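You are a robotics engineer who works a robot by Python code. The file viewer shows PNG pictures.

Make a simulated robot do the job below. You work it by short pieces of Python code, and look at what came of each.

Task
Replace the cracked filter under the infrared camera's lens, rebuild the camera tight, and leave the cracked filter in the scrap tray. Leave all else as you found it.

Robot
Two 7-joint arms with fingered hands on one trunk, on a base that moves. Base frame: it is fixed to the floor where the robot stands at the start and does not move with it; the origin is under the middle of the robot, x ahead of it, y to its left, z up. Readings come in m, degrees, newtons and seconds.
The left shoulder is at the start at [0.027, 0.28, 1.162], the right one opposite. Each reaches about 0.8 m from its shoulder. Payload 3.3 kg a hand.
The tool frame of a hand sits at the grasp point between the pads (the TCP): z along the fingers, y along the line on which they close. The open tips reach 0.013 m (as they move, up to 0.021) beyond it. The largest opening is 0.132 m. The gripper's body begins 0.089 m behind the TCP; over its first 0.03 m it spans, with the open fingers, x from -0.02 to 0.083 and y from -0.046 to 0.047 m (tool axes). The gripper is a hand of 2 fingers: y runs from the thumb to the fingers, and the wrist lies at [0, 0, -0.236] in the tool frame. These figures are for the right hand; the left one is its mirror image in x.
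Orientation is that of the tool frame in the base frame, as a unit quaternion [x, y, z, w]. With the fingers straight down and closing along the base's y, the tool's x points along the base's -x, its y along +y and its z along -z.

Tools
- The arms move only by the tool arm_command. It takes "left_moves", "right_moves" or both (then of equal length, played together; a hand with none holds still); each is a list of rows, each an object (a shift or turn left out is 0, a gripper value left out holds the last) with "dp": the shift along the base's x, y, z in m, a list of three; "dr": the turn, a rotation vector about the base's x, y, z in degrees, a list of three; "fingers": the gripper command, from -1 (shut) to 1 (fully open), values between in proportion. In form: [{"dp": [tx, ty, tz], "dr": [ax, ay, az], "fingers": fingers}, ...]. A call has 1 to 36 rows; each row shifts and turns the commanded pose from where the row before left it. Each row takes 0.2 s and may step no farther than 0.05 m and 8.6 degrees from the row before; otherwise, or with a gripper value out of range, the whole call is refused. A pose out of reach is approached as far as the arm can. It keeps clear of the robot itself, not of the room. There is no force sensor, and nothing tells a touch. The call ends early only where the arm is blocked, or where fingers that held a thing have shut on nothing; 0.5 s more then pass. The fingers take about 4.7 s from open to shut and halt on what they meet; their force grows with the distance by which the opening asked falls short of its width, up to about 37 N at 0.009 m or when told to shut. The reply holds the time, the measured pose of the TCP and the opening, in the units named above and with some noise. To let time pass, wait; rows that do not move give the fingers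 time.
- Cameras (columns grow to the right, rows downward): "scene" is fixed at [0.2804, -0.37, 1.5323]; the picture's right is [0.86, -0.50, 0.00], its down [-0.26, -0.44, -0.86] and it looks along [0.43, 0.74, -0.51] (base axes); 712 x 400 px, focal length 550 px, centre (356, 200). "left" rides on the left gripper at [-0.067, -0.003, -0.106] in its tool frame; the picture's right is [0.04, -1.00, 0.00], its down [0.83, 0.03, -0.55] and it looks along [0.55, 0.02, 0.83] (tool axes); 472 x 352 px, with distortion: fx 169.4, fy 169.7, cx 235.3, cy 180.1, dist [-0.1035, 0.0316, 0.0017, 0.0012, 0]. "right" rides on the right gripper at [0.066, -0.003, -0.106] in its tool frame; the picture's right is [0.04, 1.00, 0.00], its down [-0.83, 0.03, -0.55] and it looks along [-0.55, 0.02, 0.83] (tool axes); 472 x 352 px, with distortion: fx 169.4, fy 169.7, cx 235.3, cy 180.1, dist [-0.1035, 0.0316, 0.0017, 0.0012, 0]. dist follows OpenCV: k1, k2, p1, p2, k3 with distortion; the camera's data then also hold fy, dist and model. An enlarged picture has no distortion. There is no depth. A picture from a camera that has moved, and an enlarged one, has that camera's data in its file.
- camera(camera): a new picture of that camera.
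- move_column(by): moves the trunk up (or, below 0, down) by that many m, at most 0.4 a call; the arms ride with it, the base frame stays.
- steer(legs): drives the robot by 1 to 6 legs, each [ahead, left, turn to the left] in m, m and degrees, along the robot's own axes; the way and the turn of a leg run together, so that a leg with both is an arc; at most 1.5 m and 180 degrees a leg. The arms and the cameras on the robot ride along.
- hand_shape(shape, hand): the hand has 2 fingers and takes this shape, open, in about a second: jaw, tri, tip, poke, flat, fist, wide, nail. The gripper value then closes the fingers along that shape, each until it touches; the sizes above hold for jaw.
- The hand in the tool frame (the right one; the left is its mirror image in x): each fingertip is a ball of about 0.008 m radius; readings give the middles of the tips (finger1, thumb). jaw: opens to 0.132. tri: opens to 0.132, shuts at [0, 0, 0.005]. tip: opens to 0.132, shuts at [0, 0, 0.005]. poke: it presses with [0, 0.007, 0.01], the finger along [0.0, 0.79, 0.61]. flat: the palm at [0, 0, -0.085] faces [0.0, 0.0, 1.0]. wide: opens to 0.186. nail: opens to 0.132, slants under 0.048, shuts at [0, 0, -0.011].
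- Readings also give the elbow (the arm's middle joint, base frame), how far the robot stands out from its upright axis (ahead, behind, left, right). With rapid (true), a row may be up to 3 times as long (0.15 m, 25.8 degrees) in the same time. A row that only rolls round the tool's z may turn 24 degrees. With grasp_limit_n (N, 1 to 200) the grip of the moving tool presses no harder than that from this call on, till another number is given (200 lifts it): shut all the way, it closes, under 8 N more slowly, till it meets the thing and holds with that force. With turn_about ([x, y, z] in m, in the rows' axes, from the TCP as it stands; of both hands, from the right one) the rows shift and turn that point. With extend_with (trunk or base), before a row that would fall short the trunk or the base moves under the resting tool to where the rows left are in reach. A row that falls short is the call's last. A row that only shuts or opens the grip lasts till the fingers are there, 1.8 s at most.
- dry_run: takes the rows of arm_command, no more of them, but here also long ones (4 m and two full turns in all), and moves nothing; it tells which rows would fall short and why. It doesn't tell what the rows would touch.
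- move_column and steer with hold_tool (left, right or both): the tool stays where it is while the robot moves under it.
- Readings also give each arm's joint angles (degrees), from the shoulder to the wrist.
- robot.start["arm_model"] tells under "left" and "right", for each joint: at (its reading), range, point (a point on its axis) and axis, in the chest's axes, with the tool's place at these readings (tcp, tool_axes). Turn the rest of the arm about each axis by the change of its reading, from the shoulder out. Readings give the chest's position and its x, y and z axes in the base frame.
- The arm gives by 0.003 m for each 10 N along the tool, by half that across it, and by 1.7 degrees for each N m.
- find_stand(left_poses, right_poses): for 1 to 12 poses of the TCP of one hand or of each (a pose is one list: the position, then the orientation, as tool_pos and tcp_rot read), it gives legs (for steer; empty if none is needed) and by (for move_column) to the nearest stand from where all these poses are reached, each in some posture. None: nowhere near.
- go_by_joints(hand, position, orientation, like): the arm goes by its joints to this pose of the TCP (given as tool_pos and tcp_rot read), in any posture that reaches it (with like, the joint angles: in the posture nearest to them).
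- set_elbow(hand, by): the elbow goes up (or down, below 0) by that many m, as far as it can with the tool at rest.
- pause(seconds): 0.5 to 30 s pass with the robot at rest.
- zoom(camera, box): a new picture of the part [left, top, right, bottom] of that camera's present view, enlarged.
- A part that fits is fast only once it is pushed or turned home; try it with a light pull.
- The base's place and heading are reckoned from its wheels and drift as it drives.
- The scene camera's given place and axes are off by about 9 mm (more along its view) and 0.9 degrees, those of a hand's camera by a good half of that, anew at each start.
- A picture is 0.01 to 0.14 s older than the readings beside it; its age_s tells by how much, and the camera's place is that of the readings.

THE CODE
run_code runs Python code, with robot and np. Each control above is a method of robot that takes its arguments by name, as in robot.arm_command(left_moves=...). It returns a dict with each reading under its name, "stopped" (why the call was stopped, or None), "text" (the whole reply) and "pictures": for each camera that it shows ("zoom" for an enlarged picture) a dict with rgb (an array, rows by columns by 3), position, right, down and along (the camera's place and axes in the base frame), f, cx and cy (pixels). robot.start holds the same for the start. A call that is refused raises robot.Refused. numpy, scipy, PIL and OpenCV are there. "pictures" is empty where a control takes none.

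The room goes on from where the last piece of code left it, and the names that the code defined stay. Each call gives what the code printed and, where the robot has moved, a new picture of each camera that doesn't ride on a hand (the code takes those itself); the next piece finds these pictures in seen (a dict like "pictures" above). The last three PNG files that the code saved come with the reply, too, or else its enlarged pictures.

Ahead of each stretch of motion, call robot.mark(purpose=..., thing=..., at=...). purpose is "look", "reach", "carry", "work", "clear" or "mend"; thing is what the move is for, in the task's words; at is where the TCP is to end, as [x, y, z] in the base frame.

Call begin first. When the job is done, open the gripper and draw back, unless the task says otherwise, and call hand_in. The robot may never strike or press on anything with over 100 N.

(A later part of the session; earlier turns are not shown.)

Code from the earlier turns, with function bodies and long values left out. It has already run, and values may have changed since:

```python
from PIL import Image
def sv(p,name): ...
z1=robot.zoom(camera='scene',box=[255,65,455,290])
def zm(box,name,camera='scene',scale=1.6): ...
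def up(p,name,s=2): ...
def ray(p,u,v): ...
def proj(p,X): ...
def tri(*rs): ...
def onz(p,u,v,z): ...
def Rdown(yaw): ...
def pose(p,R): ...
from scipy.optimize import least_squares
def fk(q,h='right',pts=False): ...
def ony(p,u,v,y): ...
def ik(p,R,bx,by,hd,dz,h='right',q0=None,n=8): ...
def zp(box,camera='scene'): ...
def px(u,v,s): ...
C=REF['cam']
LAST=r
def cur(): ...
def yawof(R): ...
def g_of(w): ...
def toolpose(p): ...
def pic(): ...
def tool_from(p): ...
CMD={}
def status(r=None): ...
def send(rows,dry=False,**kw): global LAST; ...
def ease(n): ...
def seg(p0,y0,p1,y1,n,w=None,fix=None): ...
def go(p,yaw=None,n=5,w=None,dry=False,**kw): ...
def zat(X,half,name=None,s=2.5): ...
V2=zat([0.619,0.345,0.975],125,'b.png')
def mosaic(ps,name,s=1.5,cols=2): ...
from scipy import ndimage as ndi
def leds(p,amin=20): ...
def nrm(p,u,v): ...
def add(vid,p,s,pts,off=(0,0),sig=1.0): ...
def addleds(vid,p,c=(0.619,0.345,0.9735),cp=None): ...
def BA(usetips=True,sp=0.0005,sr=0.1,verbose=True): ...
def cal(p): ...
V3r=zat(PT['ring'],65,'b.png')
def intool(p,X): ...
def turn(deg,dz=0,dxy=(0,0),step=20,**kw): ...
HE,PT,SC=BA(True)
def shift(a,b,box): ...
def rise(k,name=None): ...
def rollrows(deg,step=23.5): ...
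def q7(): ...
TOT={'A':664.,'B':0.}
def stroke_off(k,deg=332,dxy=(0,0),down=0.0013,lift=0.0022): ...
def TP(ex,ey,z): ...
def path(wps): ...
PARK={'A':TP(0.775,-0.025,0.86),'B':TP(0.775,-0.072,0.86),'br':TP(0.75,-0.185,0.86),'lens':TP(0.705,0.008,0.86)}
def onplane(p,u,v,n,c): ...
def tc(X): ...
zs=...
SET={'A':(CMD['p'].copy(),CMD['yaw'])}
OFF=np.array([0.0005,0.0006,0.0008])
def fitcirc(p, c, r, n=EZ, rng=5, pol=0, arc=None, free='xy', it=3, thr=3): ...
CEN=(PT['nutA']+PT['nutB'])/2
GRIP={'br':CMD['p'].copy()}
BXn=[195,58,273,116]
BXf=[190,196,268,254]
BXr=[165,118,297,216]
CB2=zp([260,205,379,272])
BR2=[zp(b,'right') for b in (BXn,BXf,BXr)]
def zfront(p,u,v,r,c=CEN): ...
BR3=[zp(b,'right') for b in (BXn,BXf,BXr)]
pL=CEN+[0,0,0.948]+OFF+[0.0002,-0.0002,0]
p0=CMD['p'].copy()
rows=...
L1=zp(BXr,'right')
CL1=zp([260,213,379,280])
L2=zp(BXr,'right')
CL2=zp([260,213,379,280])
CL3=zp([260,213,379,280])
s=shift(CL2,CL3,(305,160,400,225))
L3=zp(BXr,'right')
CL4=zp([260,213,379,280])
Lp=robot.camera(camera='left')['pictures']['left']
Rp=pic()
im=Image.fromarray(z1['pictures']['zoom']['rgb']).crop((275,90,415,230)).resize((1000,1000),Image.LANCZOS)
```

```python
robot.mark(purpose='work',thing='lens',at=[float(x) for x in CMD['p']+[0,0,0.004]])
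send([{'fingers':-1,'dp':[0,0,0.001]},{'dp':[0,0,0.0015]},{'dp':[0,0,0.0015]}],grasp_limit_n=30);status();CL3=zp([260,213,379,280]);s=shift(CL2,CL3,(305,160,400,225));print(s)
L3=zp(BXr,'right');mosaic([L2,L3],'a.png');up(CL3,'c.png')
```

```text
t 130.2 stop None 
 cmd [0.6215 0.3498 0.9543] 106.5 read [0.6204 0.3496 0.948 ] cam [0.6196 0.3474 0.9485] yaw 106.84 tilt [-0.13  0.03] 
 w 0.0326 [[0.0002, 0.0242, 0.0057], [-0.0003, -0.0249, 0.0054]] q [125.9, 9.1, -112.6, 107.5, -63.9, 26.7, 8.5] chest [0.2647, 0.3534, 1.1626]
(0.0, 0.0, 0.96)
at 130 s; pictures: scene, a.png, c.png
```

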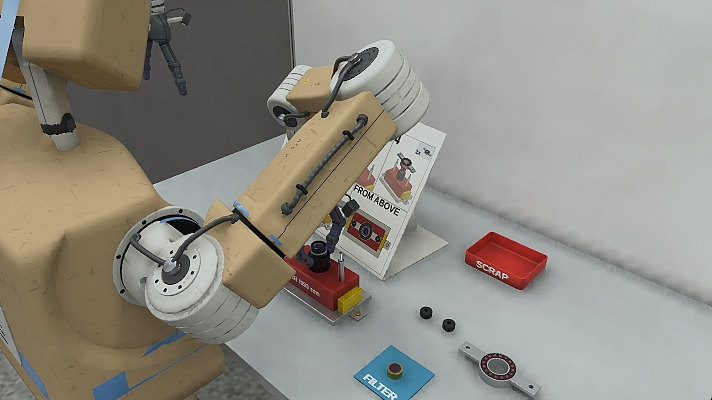

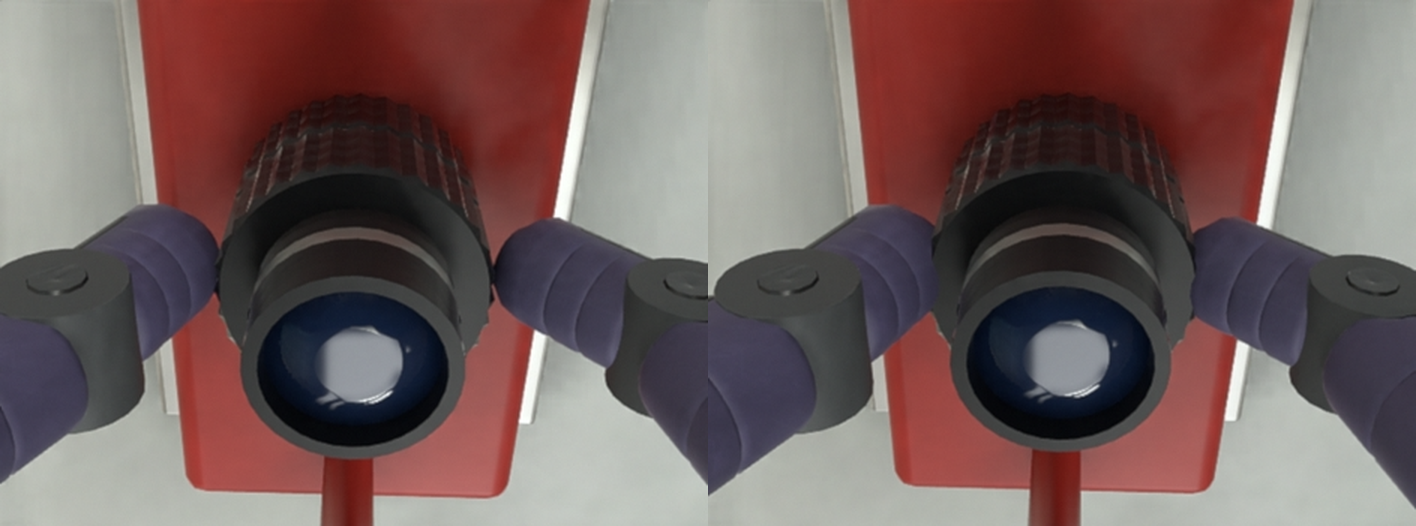

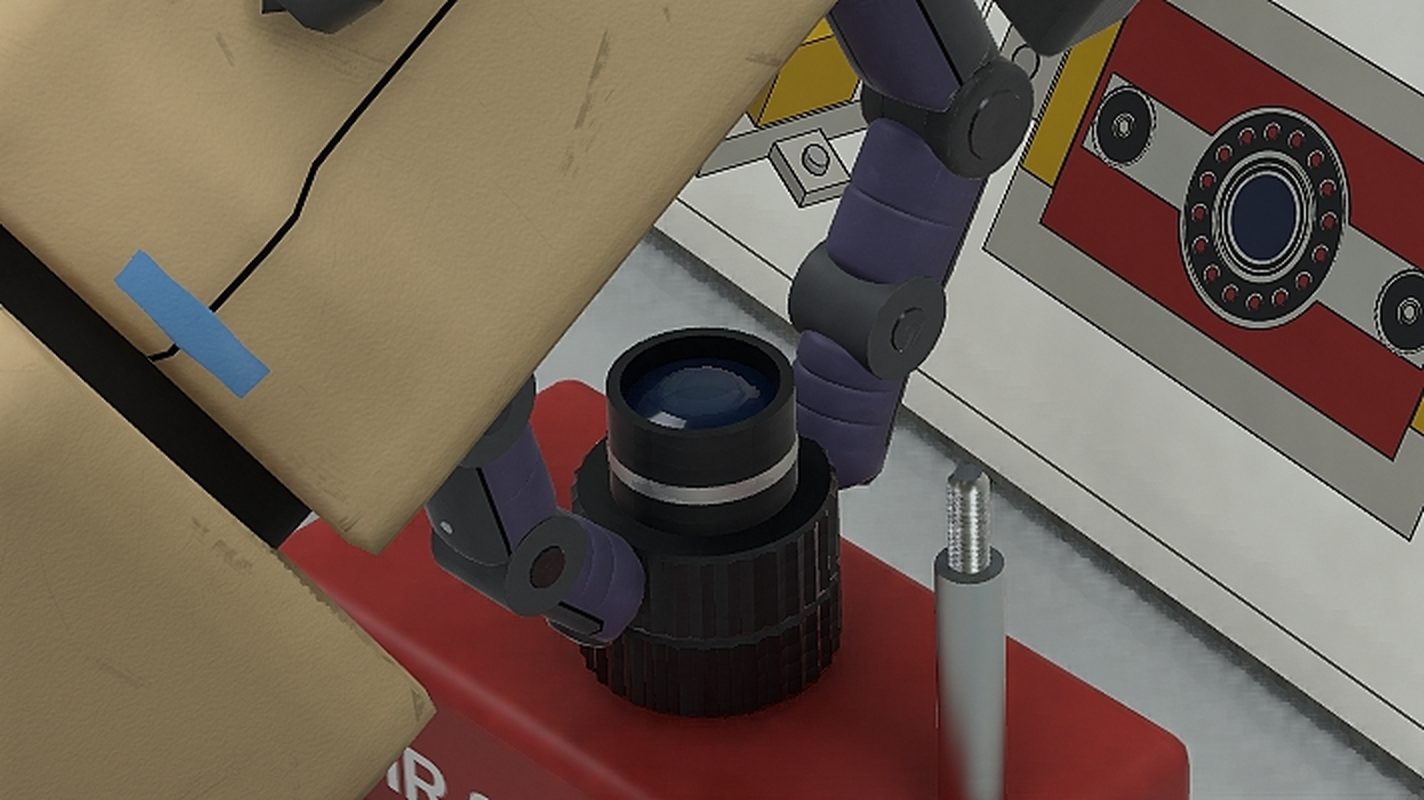

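```python
send([{'dp':[0,0,-0.003]},{'dp':[0,0,-0.0025]},{'dr':[0,0,5]}]);status();CLa=zp([260,213,379,280]);La=zp(BXr,'right')
send([{'dr':[0,0,8]}]*5);status();CL3=zp([260,213,379,280]);s=shift(CL2,CL3,(305,160,400,225));print(s)
L4=zp(BXr,'right');mosaic([L3,La,L4],'a.png');mosaic([CL2['rgb'][130:380,230:480],CLa['rgb'][130:380,230:480],CL3['rgb'][130:380,230:480]],'c.png',2,3)
```

```text
t 131.2 stop None 
 cmd [0.6215 0.3498 0.9488] 111.5 read [0.6212 0.349  0.9475] cam [0.6202 0.3491 0.9462] yaw 111.12 tilt [-0.06  0.15] 
 w 0.0332 [[0.0003, 0.025, 0.0055], [-0.0001, -0.0246, 0.0042]] q [125.8, 8.9, -113.1, 107.3, -63.5, 26.6, 4.0] chest [0.2637, 0.3536, 1.1622]
t 132.5 stop None 
 cmd [0.6215 0.3498 0.9488] 151.5 read [0.6216 0.3495 0.9475] cam [0.6217 0.3489 0.9471] yaw 151.48 tilt [-0.02 -0.17] 
 w 0.0332 [[0.0003, 0.025, 0.0055], [-0.0001, -0.0246, 0.0042]] q [128.3, 7.7, -116.5, 107.6, -59.3, 28.0, -35.2] chest [0.2642, 0.3537, 1.1621]
(-0.25, -0.25, 0.47)
at 133 s; pictures: scene, a.png, c.png
```

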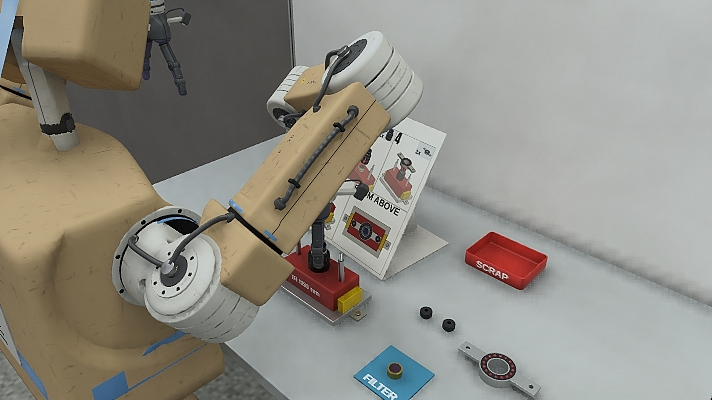

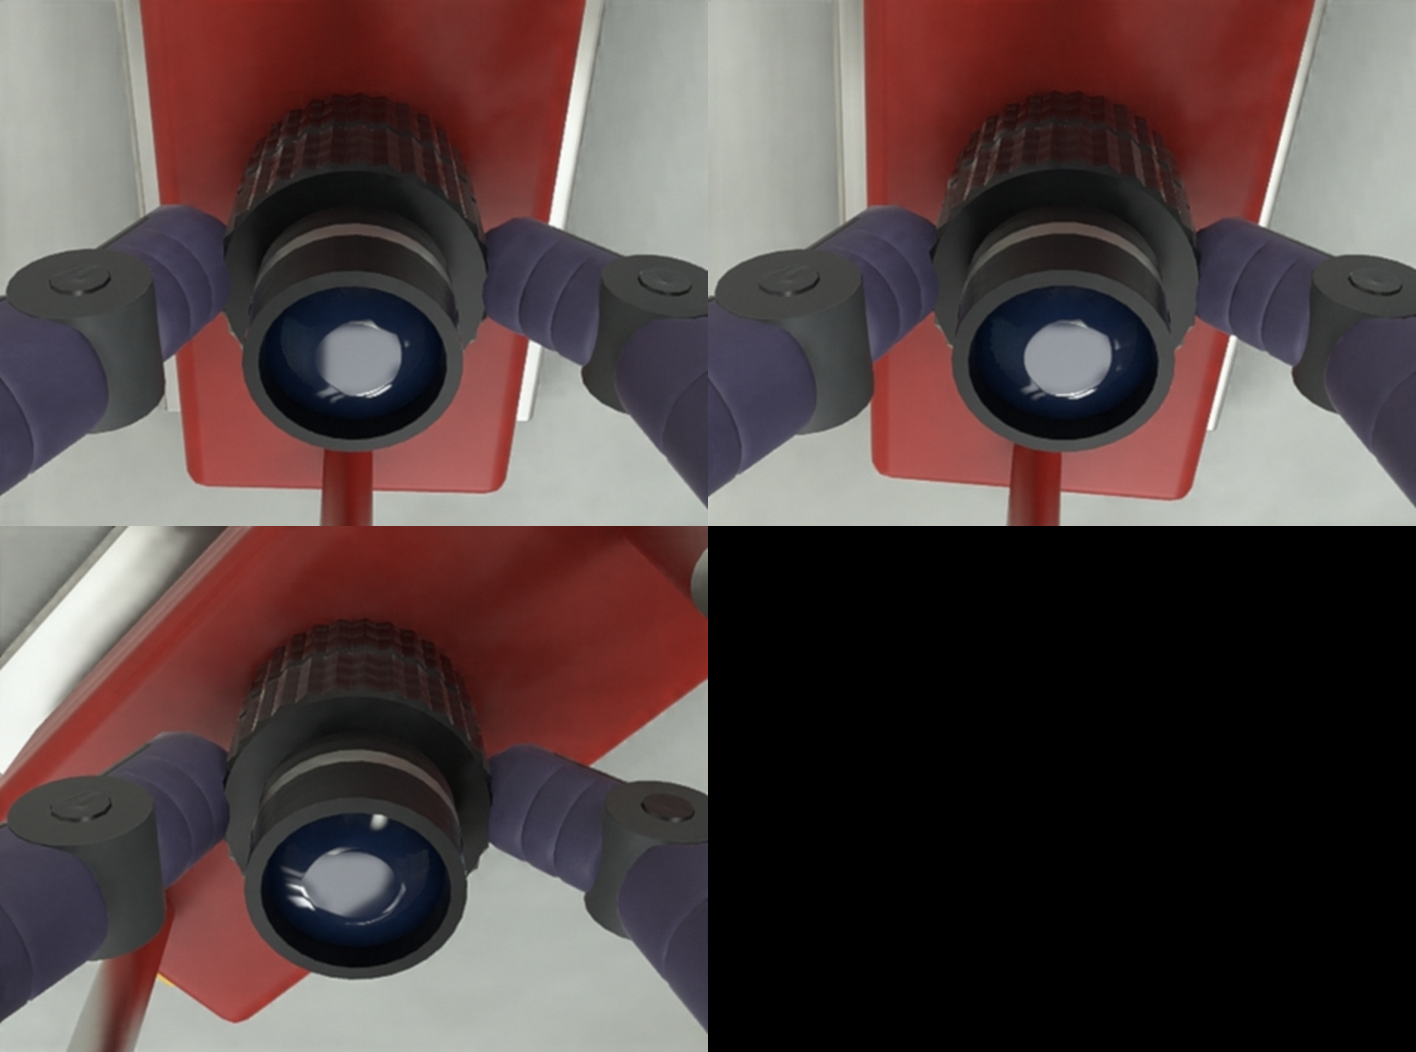

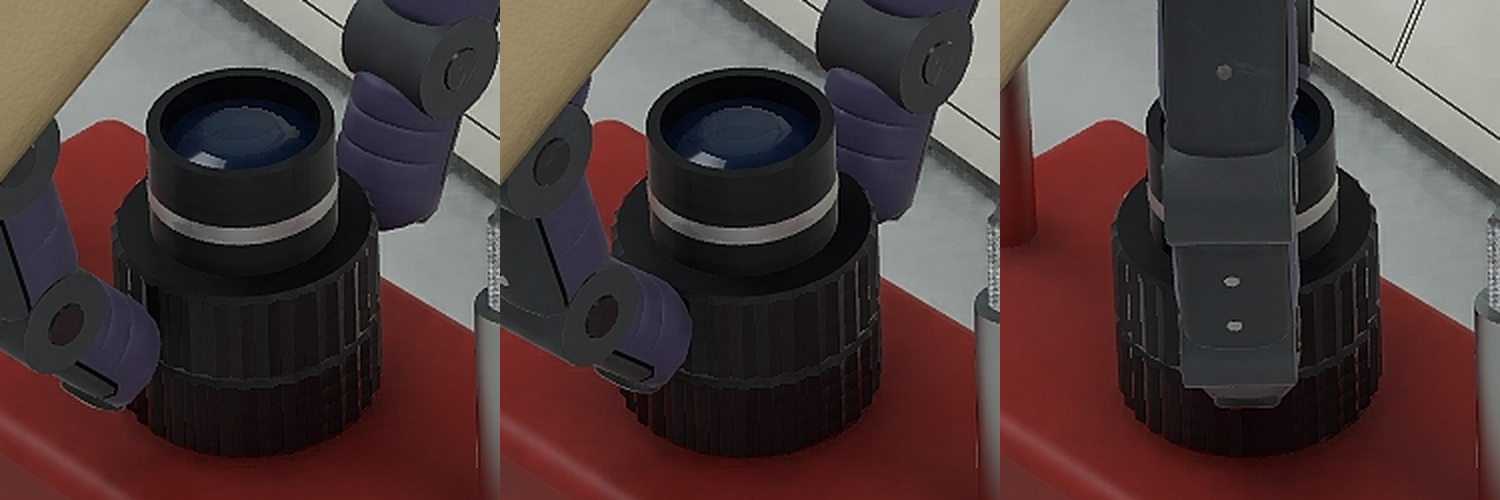

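```python
def gray(p): return (p['rgb'] if isinstance(p,dict) else p).astype(float).mean(2)
def avg(box,n=4,camera='scene'): return np.mean([zp(box,camera)['rgb'].astype(float) for i in range(n)],0)
def fine(a,b,box,xy=True):
    l,t,r_,bt=box;A=ndi.gaussian_filter(gray(a),1);B=ndi.gaussian_filter(gray(b),1);yy,xx=np.mgrid[t:bt,l:r_]
    f=lambda x:(x[2]*ndi.map_coordinates(B,[yy+x[1],xx+(x[0] if xy else 0)],order=3)+x[3]-A[t:bt,l:r_]).ravel()
    s=least_squares(f,[0.01,0.01,1,0],diff_step=None,loss='soft_l1',f_scale=3);return s.x[:2].round(2),round(float(np.std(s.fun)),1)
A45=avg([260,213,379,280])
for nm,b in dict(rim=(382,168,402,196),band=(381,222,398,248),bottom=(325,348,390,364),body=(268,184,300,205),post=(466,270,505,300)).items():
    print(nm,fine(CL1,A45,b),fine(CLa,A45,b),fine(CL1,CLa,b))
a=np.abs(gray(A45)/gray(A45)[300:,:].mean()-gray(CL1)/gray(CL1)[300:,:].mean())[130:380,230:480]
mosaic([CL1['rgb'][130:380,230:480],A45[130:380,230:480].astype(np.uint8),np.dstack([np.clip(a*400,0,255).astype(np.uint8)]*3)],'a.png',2,3)
mosaic([np.clip(p['rgb'][50:200,140:340]*2.5,0,255).astype(np.uint8) for p in (L2,L3,La,L4)],'b.png',3.5,2)
```

```text
rim (array([-0.17, -0.42]), 6.4) (array([-0.34, -1.02]), 21.6) (array([-0.42,  0.03]), 31.3)
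band (array([-0.33, -0.05]), 2.4) (array([-0.42,  0.1 ]), 2.7) (array([ 0.02, -0.09]), 1.0)
bottom (array([-0.16, -0.35]), 1.9) (array([ 1.53, -0.63]), 2.3) (array([-1.36,  0.2 ]), 1.7)
body (array([0.02, 0.02]), 1.0) (array([1.93, 0.95]), 29.2) (array([ 3.15, -0.1 ]), 25.4)
post (array([-0.01,  0.15]), 11.4) (array([-0.  ,  0.09]), 7.3) (array([-0.  ,  0.09]), 4.3)
at 133 s; pictures: a.png, b.png
```

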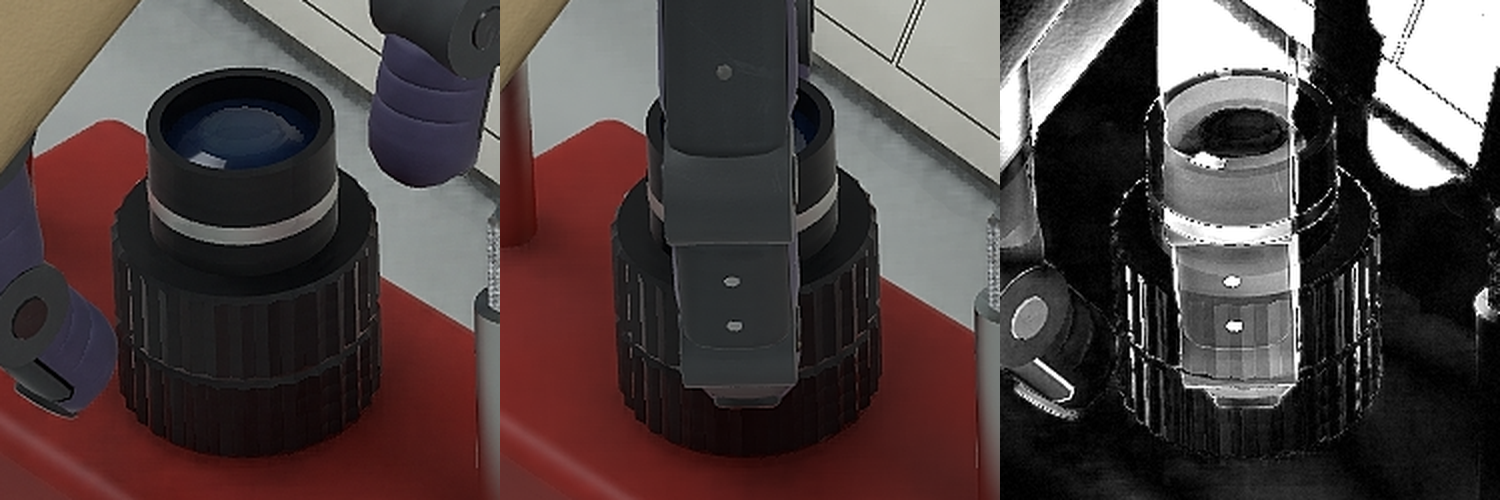

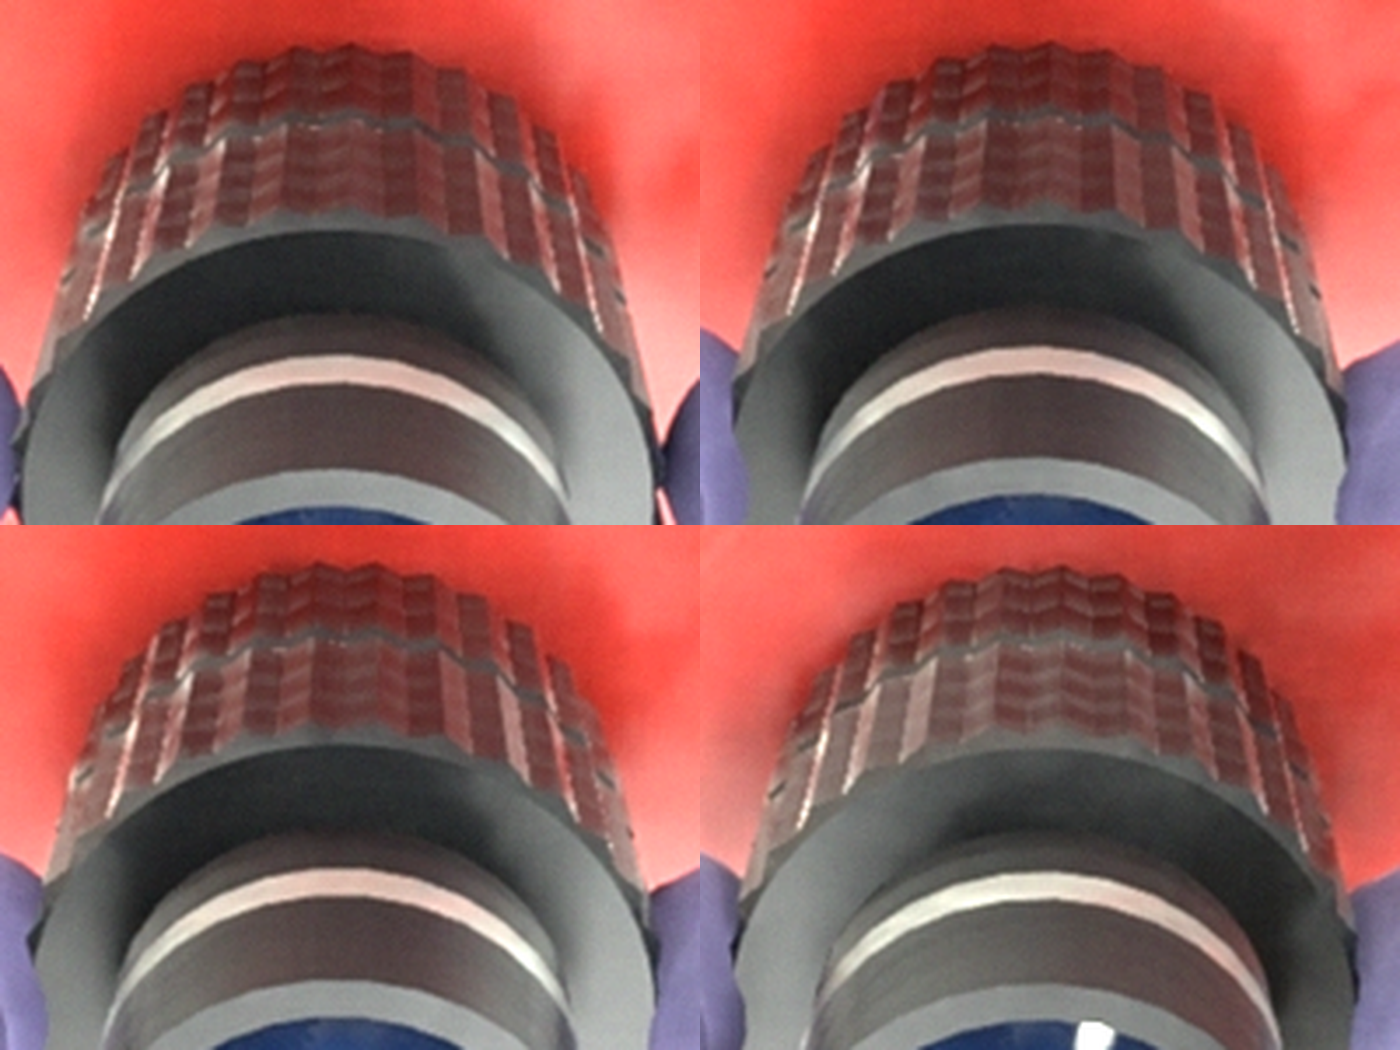

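```python
X,e=tri(ray(cal(L2),*px(56,279,1.5)),ray(cal(CL2),230+460/2,130+68/2));h=intool(L2,X);print('hub w=.039',h,e)
def ontoolx(p,u,v,x):
    t,R=tool_from(p);o,d=ray(cal(p),u,v);o=R.inv().apply(o-t);d=R.inv().apply(d);return o+d*(x-o[0])/d[0]
print('w=.0348',ontoolx(V3r,*px(245,59,2.5),h[0]),ontoolx(V3r,*px(122,78,2.5),h[0]-0.001))
print('w=.046',ontoolx(V2,*px(406,389,2.5),h[0]),ontoolx(V2,*px(345,404,2.5),h[0]-0.001),ontoolx(V2,*px(170,514,2.5),h[0]+0.002))
print('stud top',zfront(CL1,*px(967,471,2),0,PT['nutB']),'shoulder',zfront(CL1,*px(969,563,2),0,PT['nutB']),np.linalg.norm(PT['nutA']-PT['nutB'])/2)
```

```text
hub w=.039 [ 0.0102 -0.0362 -0.0171] [0.0003166213846713066, 0.00031662138467129216]
w=.0348 [ 0.0102 -0.0346 -0.0179] [ 0.0092 -0.0429 -0.0193]
w=.046 [ 0.0102 -0.0388 -0.0176] [ 0.0092 -0.0465 -0.0205] [ 0.0122 -0.0533 -0.0485]
stud top 0.9777119106741644 shoulder 0.9613354058954179 0.05617629286460975
at 133 s; pictures: none, as the robot has not moved
```

```python
robot.mark(purpose='work',thing='lens',at=[0.6213,0.35,0.968])
dzz=0.9648-CMD['p'][2]
send([{'fingers':g_of(0.047)}]+[{'dp':[0,0.0001,dzz*f],'dr':[0,0,-8]} for f in (0.3,0.4,0.3)]+[dict(r,fingers=g_of(0.040)) for r in rollrows(-169.5)]);status()
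L5=zp(BXr,'right');c,r_,ni,na=fitcirc(cal(L5),CEN+[0,0,0.9666],0.0118,rng=6,free='xyr');it=intool(L5,c);print(c,r_,ni,na,it)
def lrise(name='c.png'):
    c=zp([260,213,379,280]);du,dv,q=shift(CL1,c,(328,161,376,222));X=CEN+[0,0,0.9665];s=(proj(cal(C),X+[0,0,0.001])-proj(cal(C),X))[0,1]
    if name: up(c,name,2)
    print('lens rise mm %.2f'%(dv/s),'du',du,'match',q);return dv/s
if np.linalg.norm(it[:2])<0.0013:
    send([{'fingers':-1},{'dp':[0,0,0.002],'dr':[0,0,8]}]+rollrows(322),grasp_limit_n=22);TOT['L']=43+330;status();lrise()
L6=zp(BXr,'right');mosaic([L5,L6],'a.png')
```

```text
t 136.0 stop None 
 cmd [0.6215 0.3501 0.9648] -42.0 read [0.622  0.3499 0.9652] cam [0.6208 0.3517 0.9648] yaw -42.17 tilt [-0.04 -0.31] 
 w 0.0401 [[0.0004, 0.0284, 0.0053], [0.0005, -0.0285, 0.0049]] q [123.5, 10.0, -105.8, 105.1, -72.3, 27.3, 154.5] chest [0.2625, 0.354, 1.1611]
[0.6209 0.3495 0.9666] 0.011757445294060009 29 90 [-0.0016 -0.0016 -0.0018]
at 136 s; pictures: scene, a.png
```

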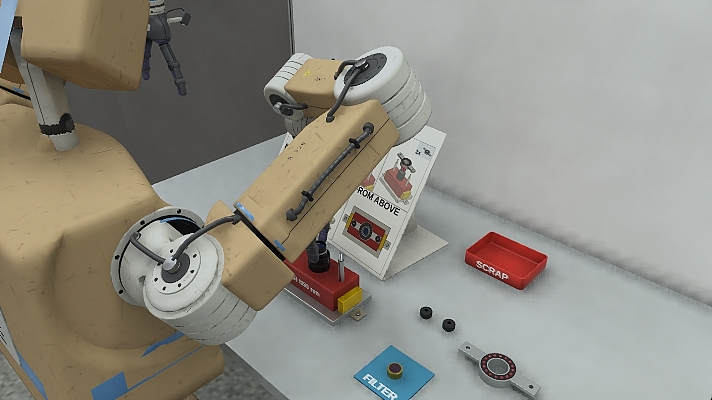

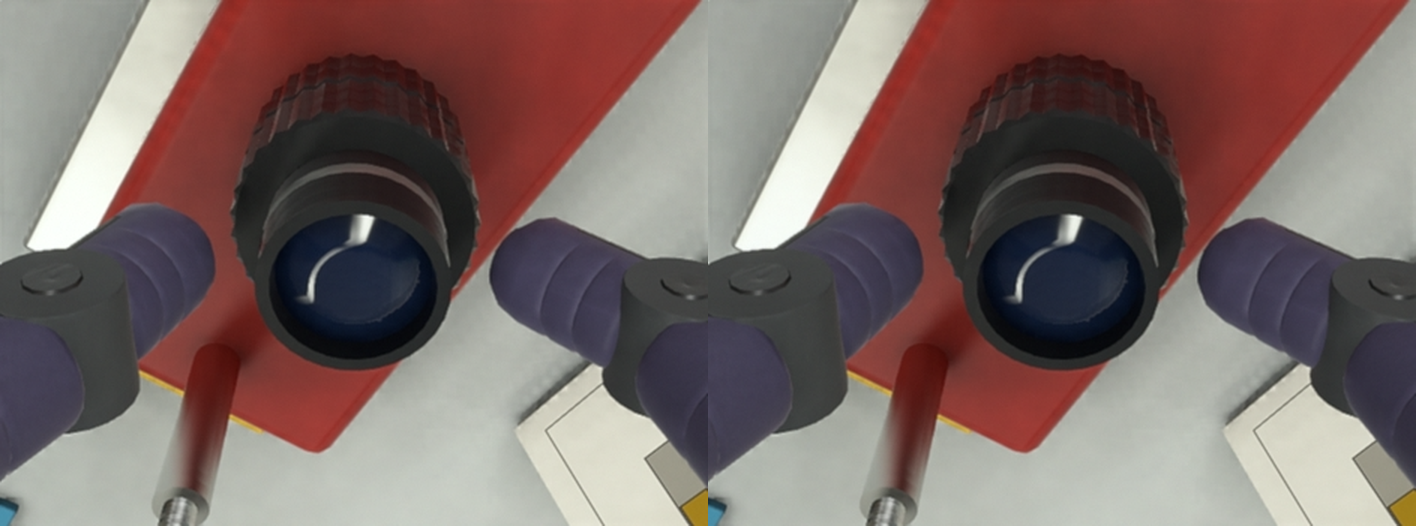

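```python
def bestfit(p,z,r,c0=None,span=0.002,**kw):
    c0=tool_from(p)[0] if c0 is None else np.array(c0);best=None
    for dx,dy in [(0,0),(1,0),(-1,0),(0,1),(0,-1)]:
        try: o=fitcirc(cal(p),[c0[0]+dx*span,c0[1]+dy*span,z],r,**{'rng':6,'free':'xyr',**kw})
        except Exception as e: continue
        if abs(o[1]-r)<0.0007 and (best is None or o[2]>best[2]): best=o
    return best
c,r_,ni,na=bestfit(L5,0.9666,0.0118);it=intool(L5,c);print(c,r_,ni,na,it)
if np.linalg.norm(it[:2])<0.0013:
    send([{'fingers':-1},{'dp':[0,0,0.002],'dr':[0,0,8]}]+rollrows(320.5),grasp_limit_n=22);TOT['L']=43+328.5;status();lrise()
L6=zp(BXr,'right');mosaic([L5,L6],'a.png')
```

```text
[0.6201 0.3517 0.9666] 0.011871561003521354 89 90 [ 0.0005 -0.0005 -0.0018]
t 140.5 stop None 
 cmd [0.6215 0.3501 0.9668] 286.5 read [0.6198 0.3499 0.9655] cam [0.621  0.3509 0.9643] yaw -73.58 tilt [ 0.   -0.29] 
 w 0.0234 [[-0.0004, 0.0189, 0.0047], [0.0009, -0.0187, 0.0038]] q [141.5, 1.8, -131.4, 108.9, -38.6, 35.8, -164.1] chest [0.2624, 0.3537, 1.1606]
lens rise mm 0.82 du -0.5 match 0.95
at 140 s; pictures: scene, c.png, a.png
```

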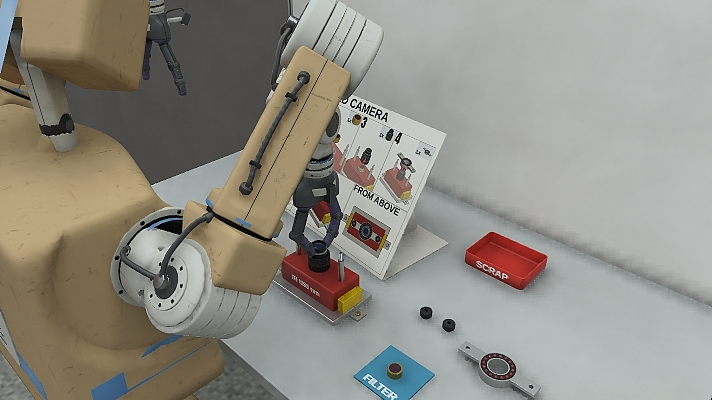

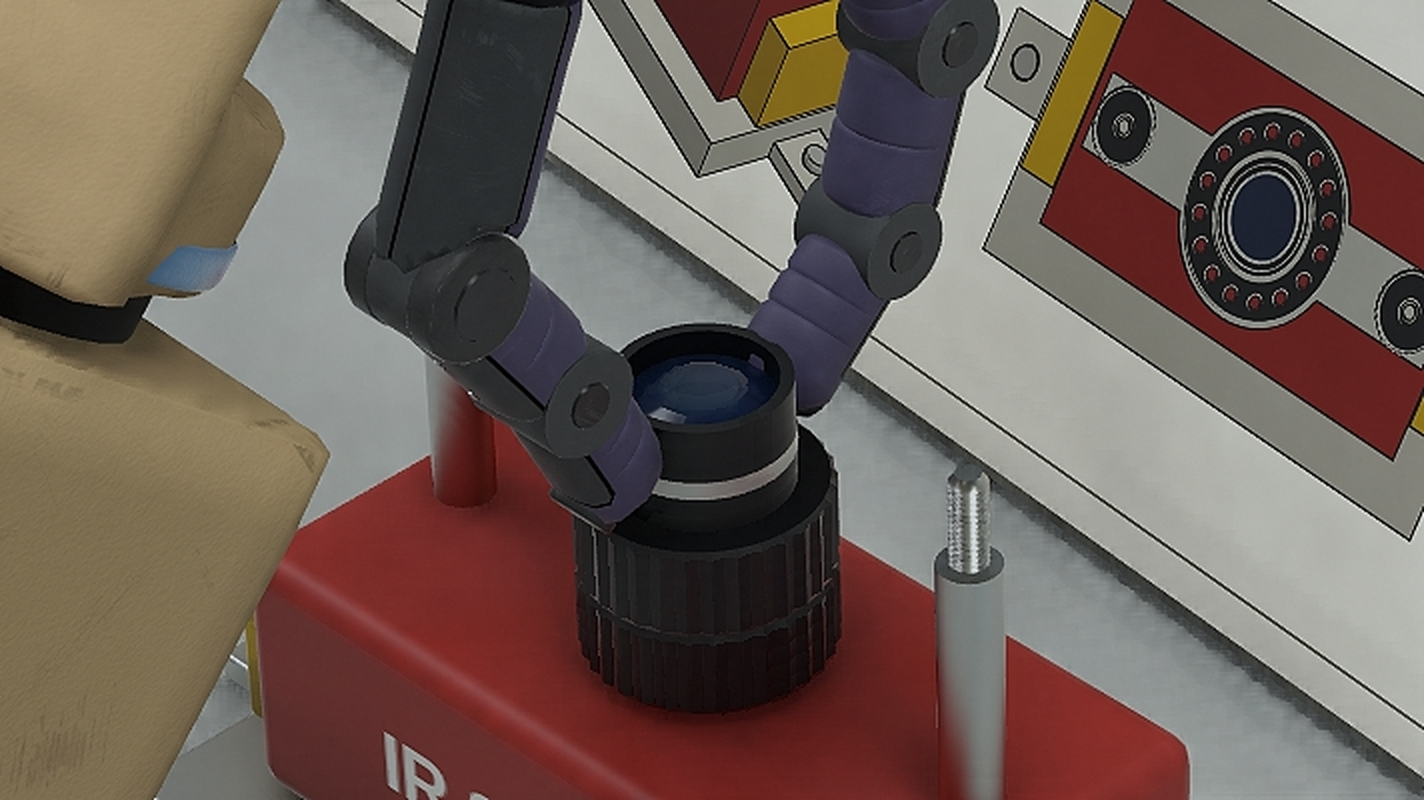

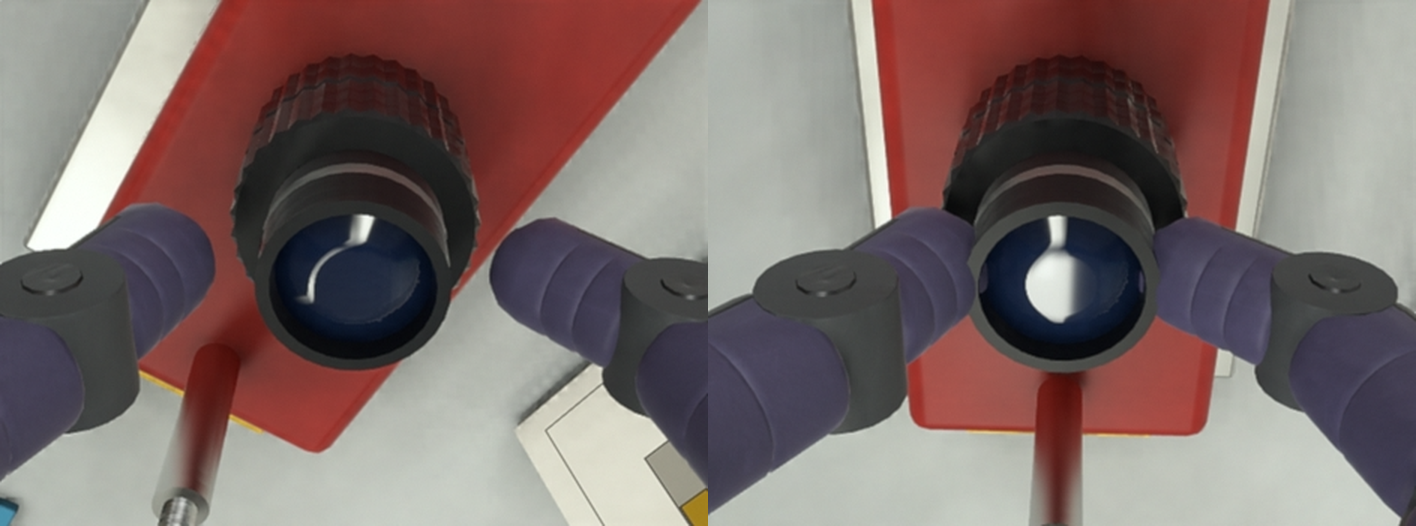

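```python
ims=[]
for i in range(4):
    deg=332
    send([{'fingers':g_of(0.039)},{'dp':[0,0,-0.0016 if i==0 else -0.0013],'dr':[0,0,-8]}]+rollrows(-(deg-8))+[{'fingers':-1},{'dp':[0,0,0.002],'dr':[0,0,8]}]+rollrows(deg-8),grasp_limit_n=20)
    TOT['L']+=deg;status();h=lrise();ex=TOT['L']/360*0.8;print('expected',round(ex,2),'turns',TOT['L']/360);ims.append(zp(BXr,'right'))
    if abs(h-ex)>0.25 or LAST['stopped']: break
mosaic(ims,'a.png')
```

```text
t 149.4 stop None 
 cmd [0.6215 0.3501 0.9672] 286.5 read [0.6196 0.35   0.9656] cam [0.621  0.3502 0.9649] yaw -73.28 tilt [-0.01 -0.08] 
 w 0.0233 [[-0.0004, 0.0189, 0.0047], [0.0009, -0.0187, 0.0038]] q [141.7, 1.9, -131.5, 109.1, -38.2, 35.6, -164.2] chest [0.2623, 0.3531, 1.1609]
lens rise mm 1.55 du -0.5 match 0.95
expected 1.56 turns 1.9541666666666666
t 158.0 stop None 
 cmd [0.6215 0.3501 0.9679] 286.5 read [0.6208 0.3509 0.9673] cam [0.6208 0.3505 0.9674] yaw -73.08 tilt [-0.15 -0.24] 
 w 0.0231 [[-0.0004, 0.0189, 0.0047], [0.0009, -0.0187, 0.0038]] q [142.1, 1.8, -132.0, 109.1, -37.7, 36.1, -164.3] chest [0.2627, 0.3526, 1.1611]
lens rise mm 2.27 du -0.5 match 0.95
expected 2.3 turns 2.876388888888889
t 166.9 stop None 
 cmd [0.6215 0.3501 0.9686] 286.5 read [0.6205 0.3495 0.9696] cam [0.6225 0.3514 0.9676] yaw -73.22 tilt [-0.24 -0.16] 
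 w 0.0245 [[0.0004, 0.0183, 0.0036], [0.0005, -0.0204, 0.0047]] q [141.9, 1.9, -131.8, 108.6, -38.0, 36.4, -164.6] chest [0.262, 0.3545, 1.1624]
lens rise mm 6.19 du -2.25 match 0.92
expected 3.04 turns 3.798611111111111
at 167 s; pictures: scene, c.png, a.png
```

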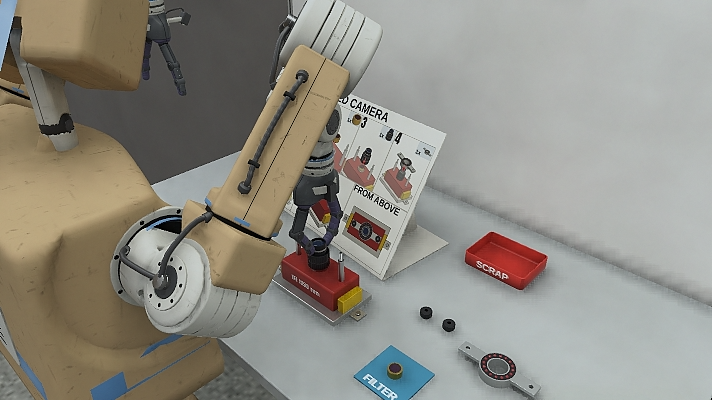

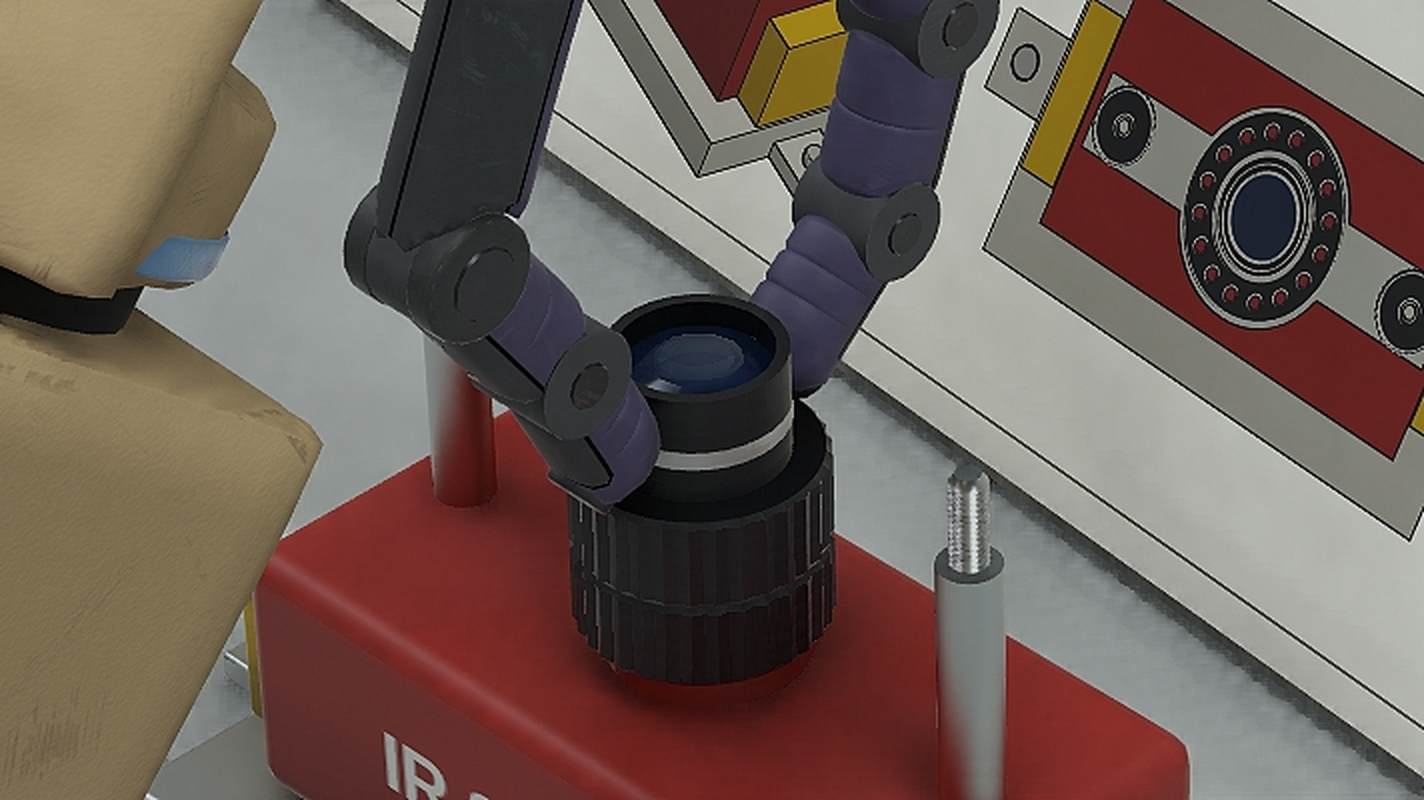

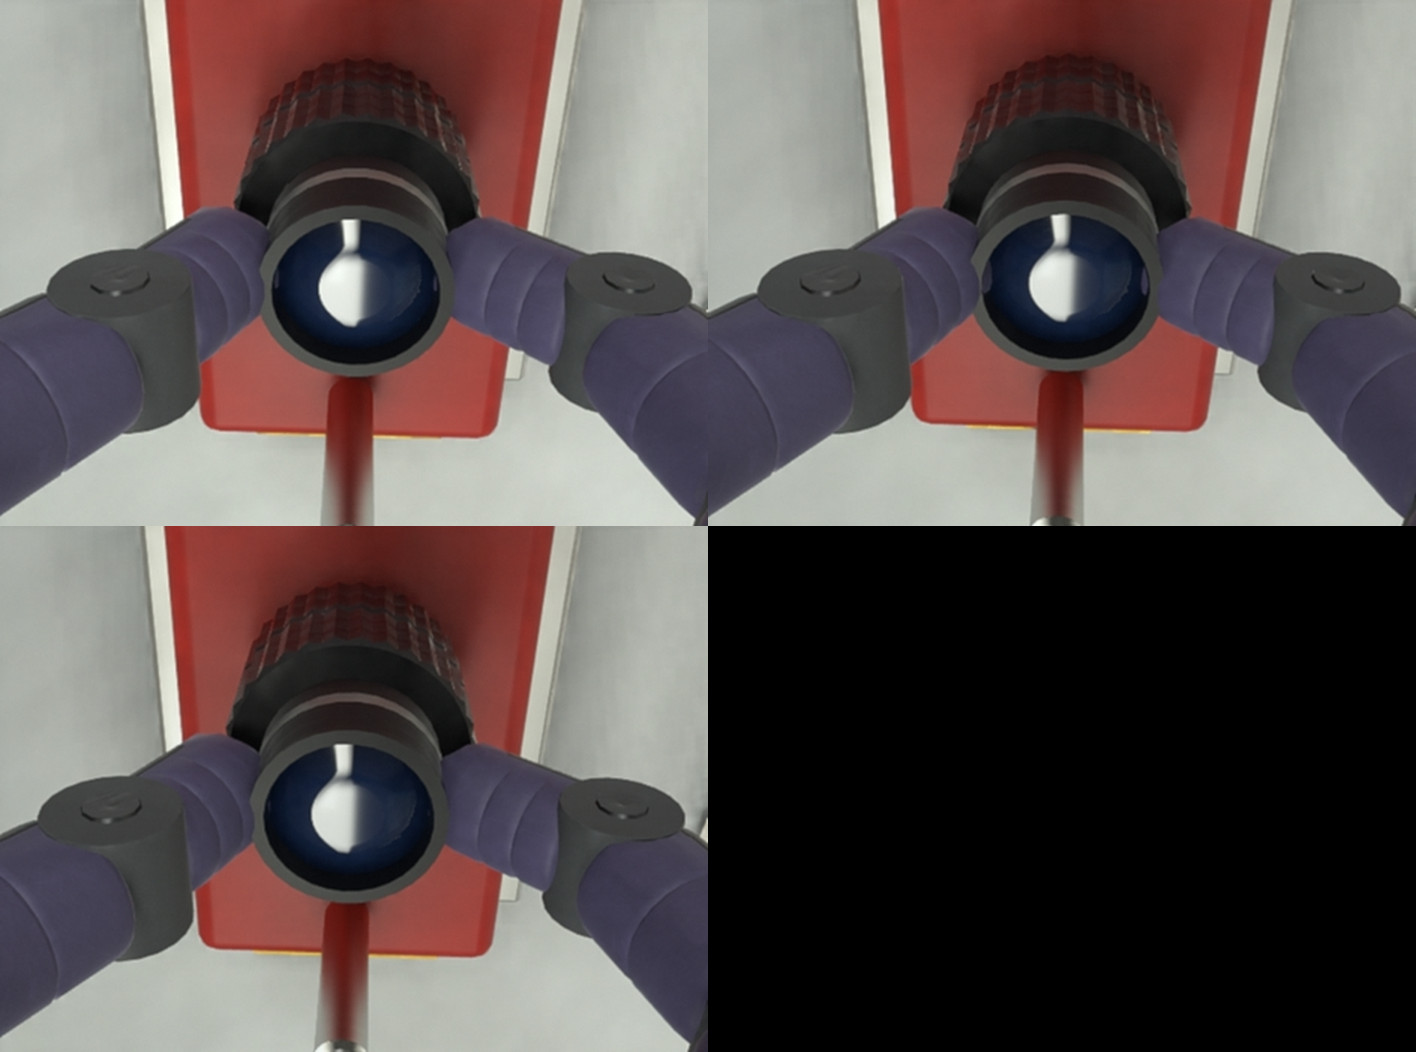

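```python
FREE_L=CMD['p'].copy();LFREE=zp(BXr,'right');CFREE=zp([260,213,379,280]);p0=CMD['p'].copy();pk=PARK['lens']
robot.mark(purpose='carry',thing='lens',at=[float(pk[0]),float(pk[1]),0.903])
rows=path([(4,p0+[0,0,0.018],286.5),(3,p0+[0.002,-0.004,0.072],278),(4,np.r_[(p0*0.25+pk*0.75)[:2],1.03],256),(4,np.r_[pk[:2],0.94],240),(5,np.r_[pk[:2],0.903],240)])
send(rows,dry=True)
send(rows);status()
L7=zp(BXr,'right');mosaic([LFREE,L7],'a.png');LS=zs(pk+[0,0,0.025],'b.png');up(pic(),'c.png')
```

```text
every row is in reach
right fingertips at the last pose, as now bent (base frame): [[0.689, 0.199, 0.9], [0.656, 0.218, 0.9]]
t 171.1 stop None 
 cmd [0.6737 0.2079 0.903 ] 240.0 read [0.6723 0.2067 0.9056] cam [0.6725 0.207  0.9043] yaw -119.90 tilt [-0.21 -0.02] 
 w 0.0249 [[0.0004, 0.0183, 0.0036], [0.0005, -0.0204, 0.0047]] q [124.6, 33.5, -125.1, 117.1, -64.0, 16.8, -143.7] chest [0.2624, 0.3535, 1.1625]
at 171 s; pictures: scene, a.png, b.png, c.png
```

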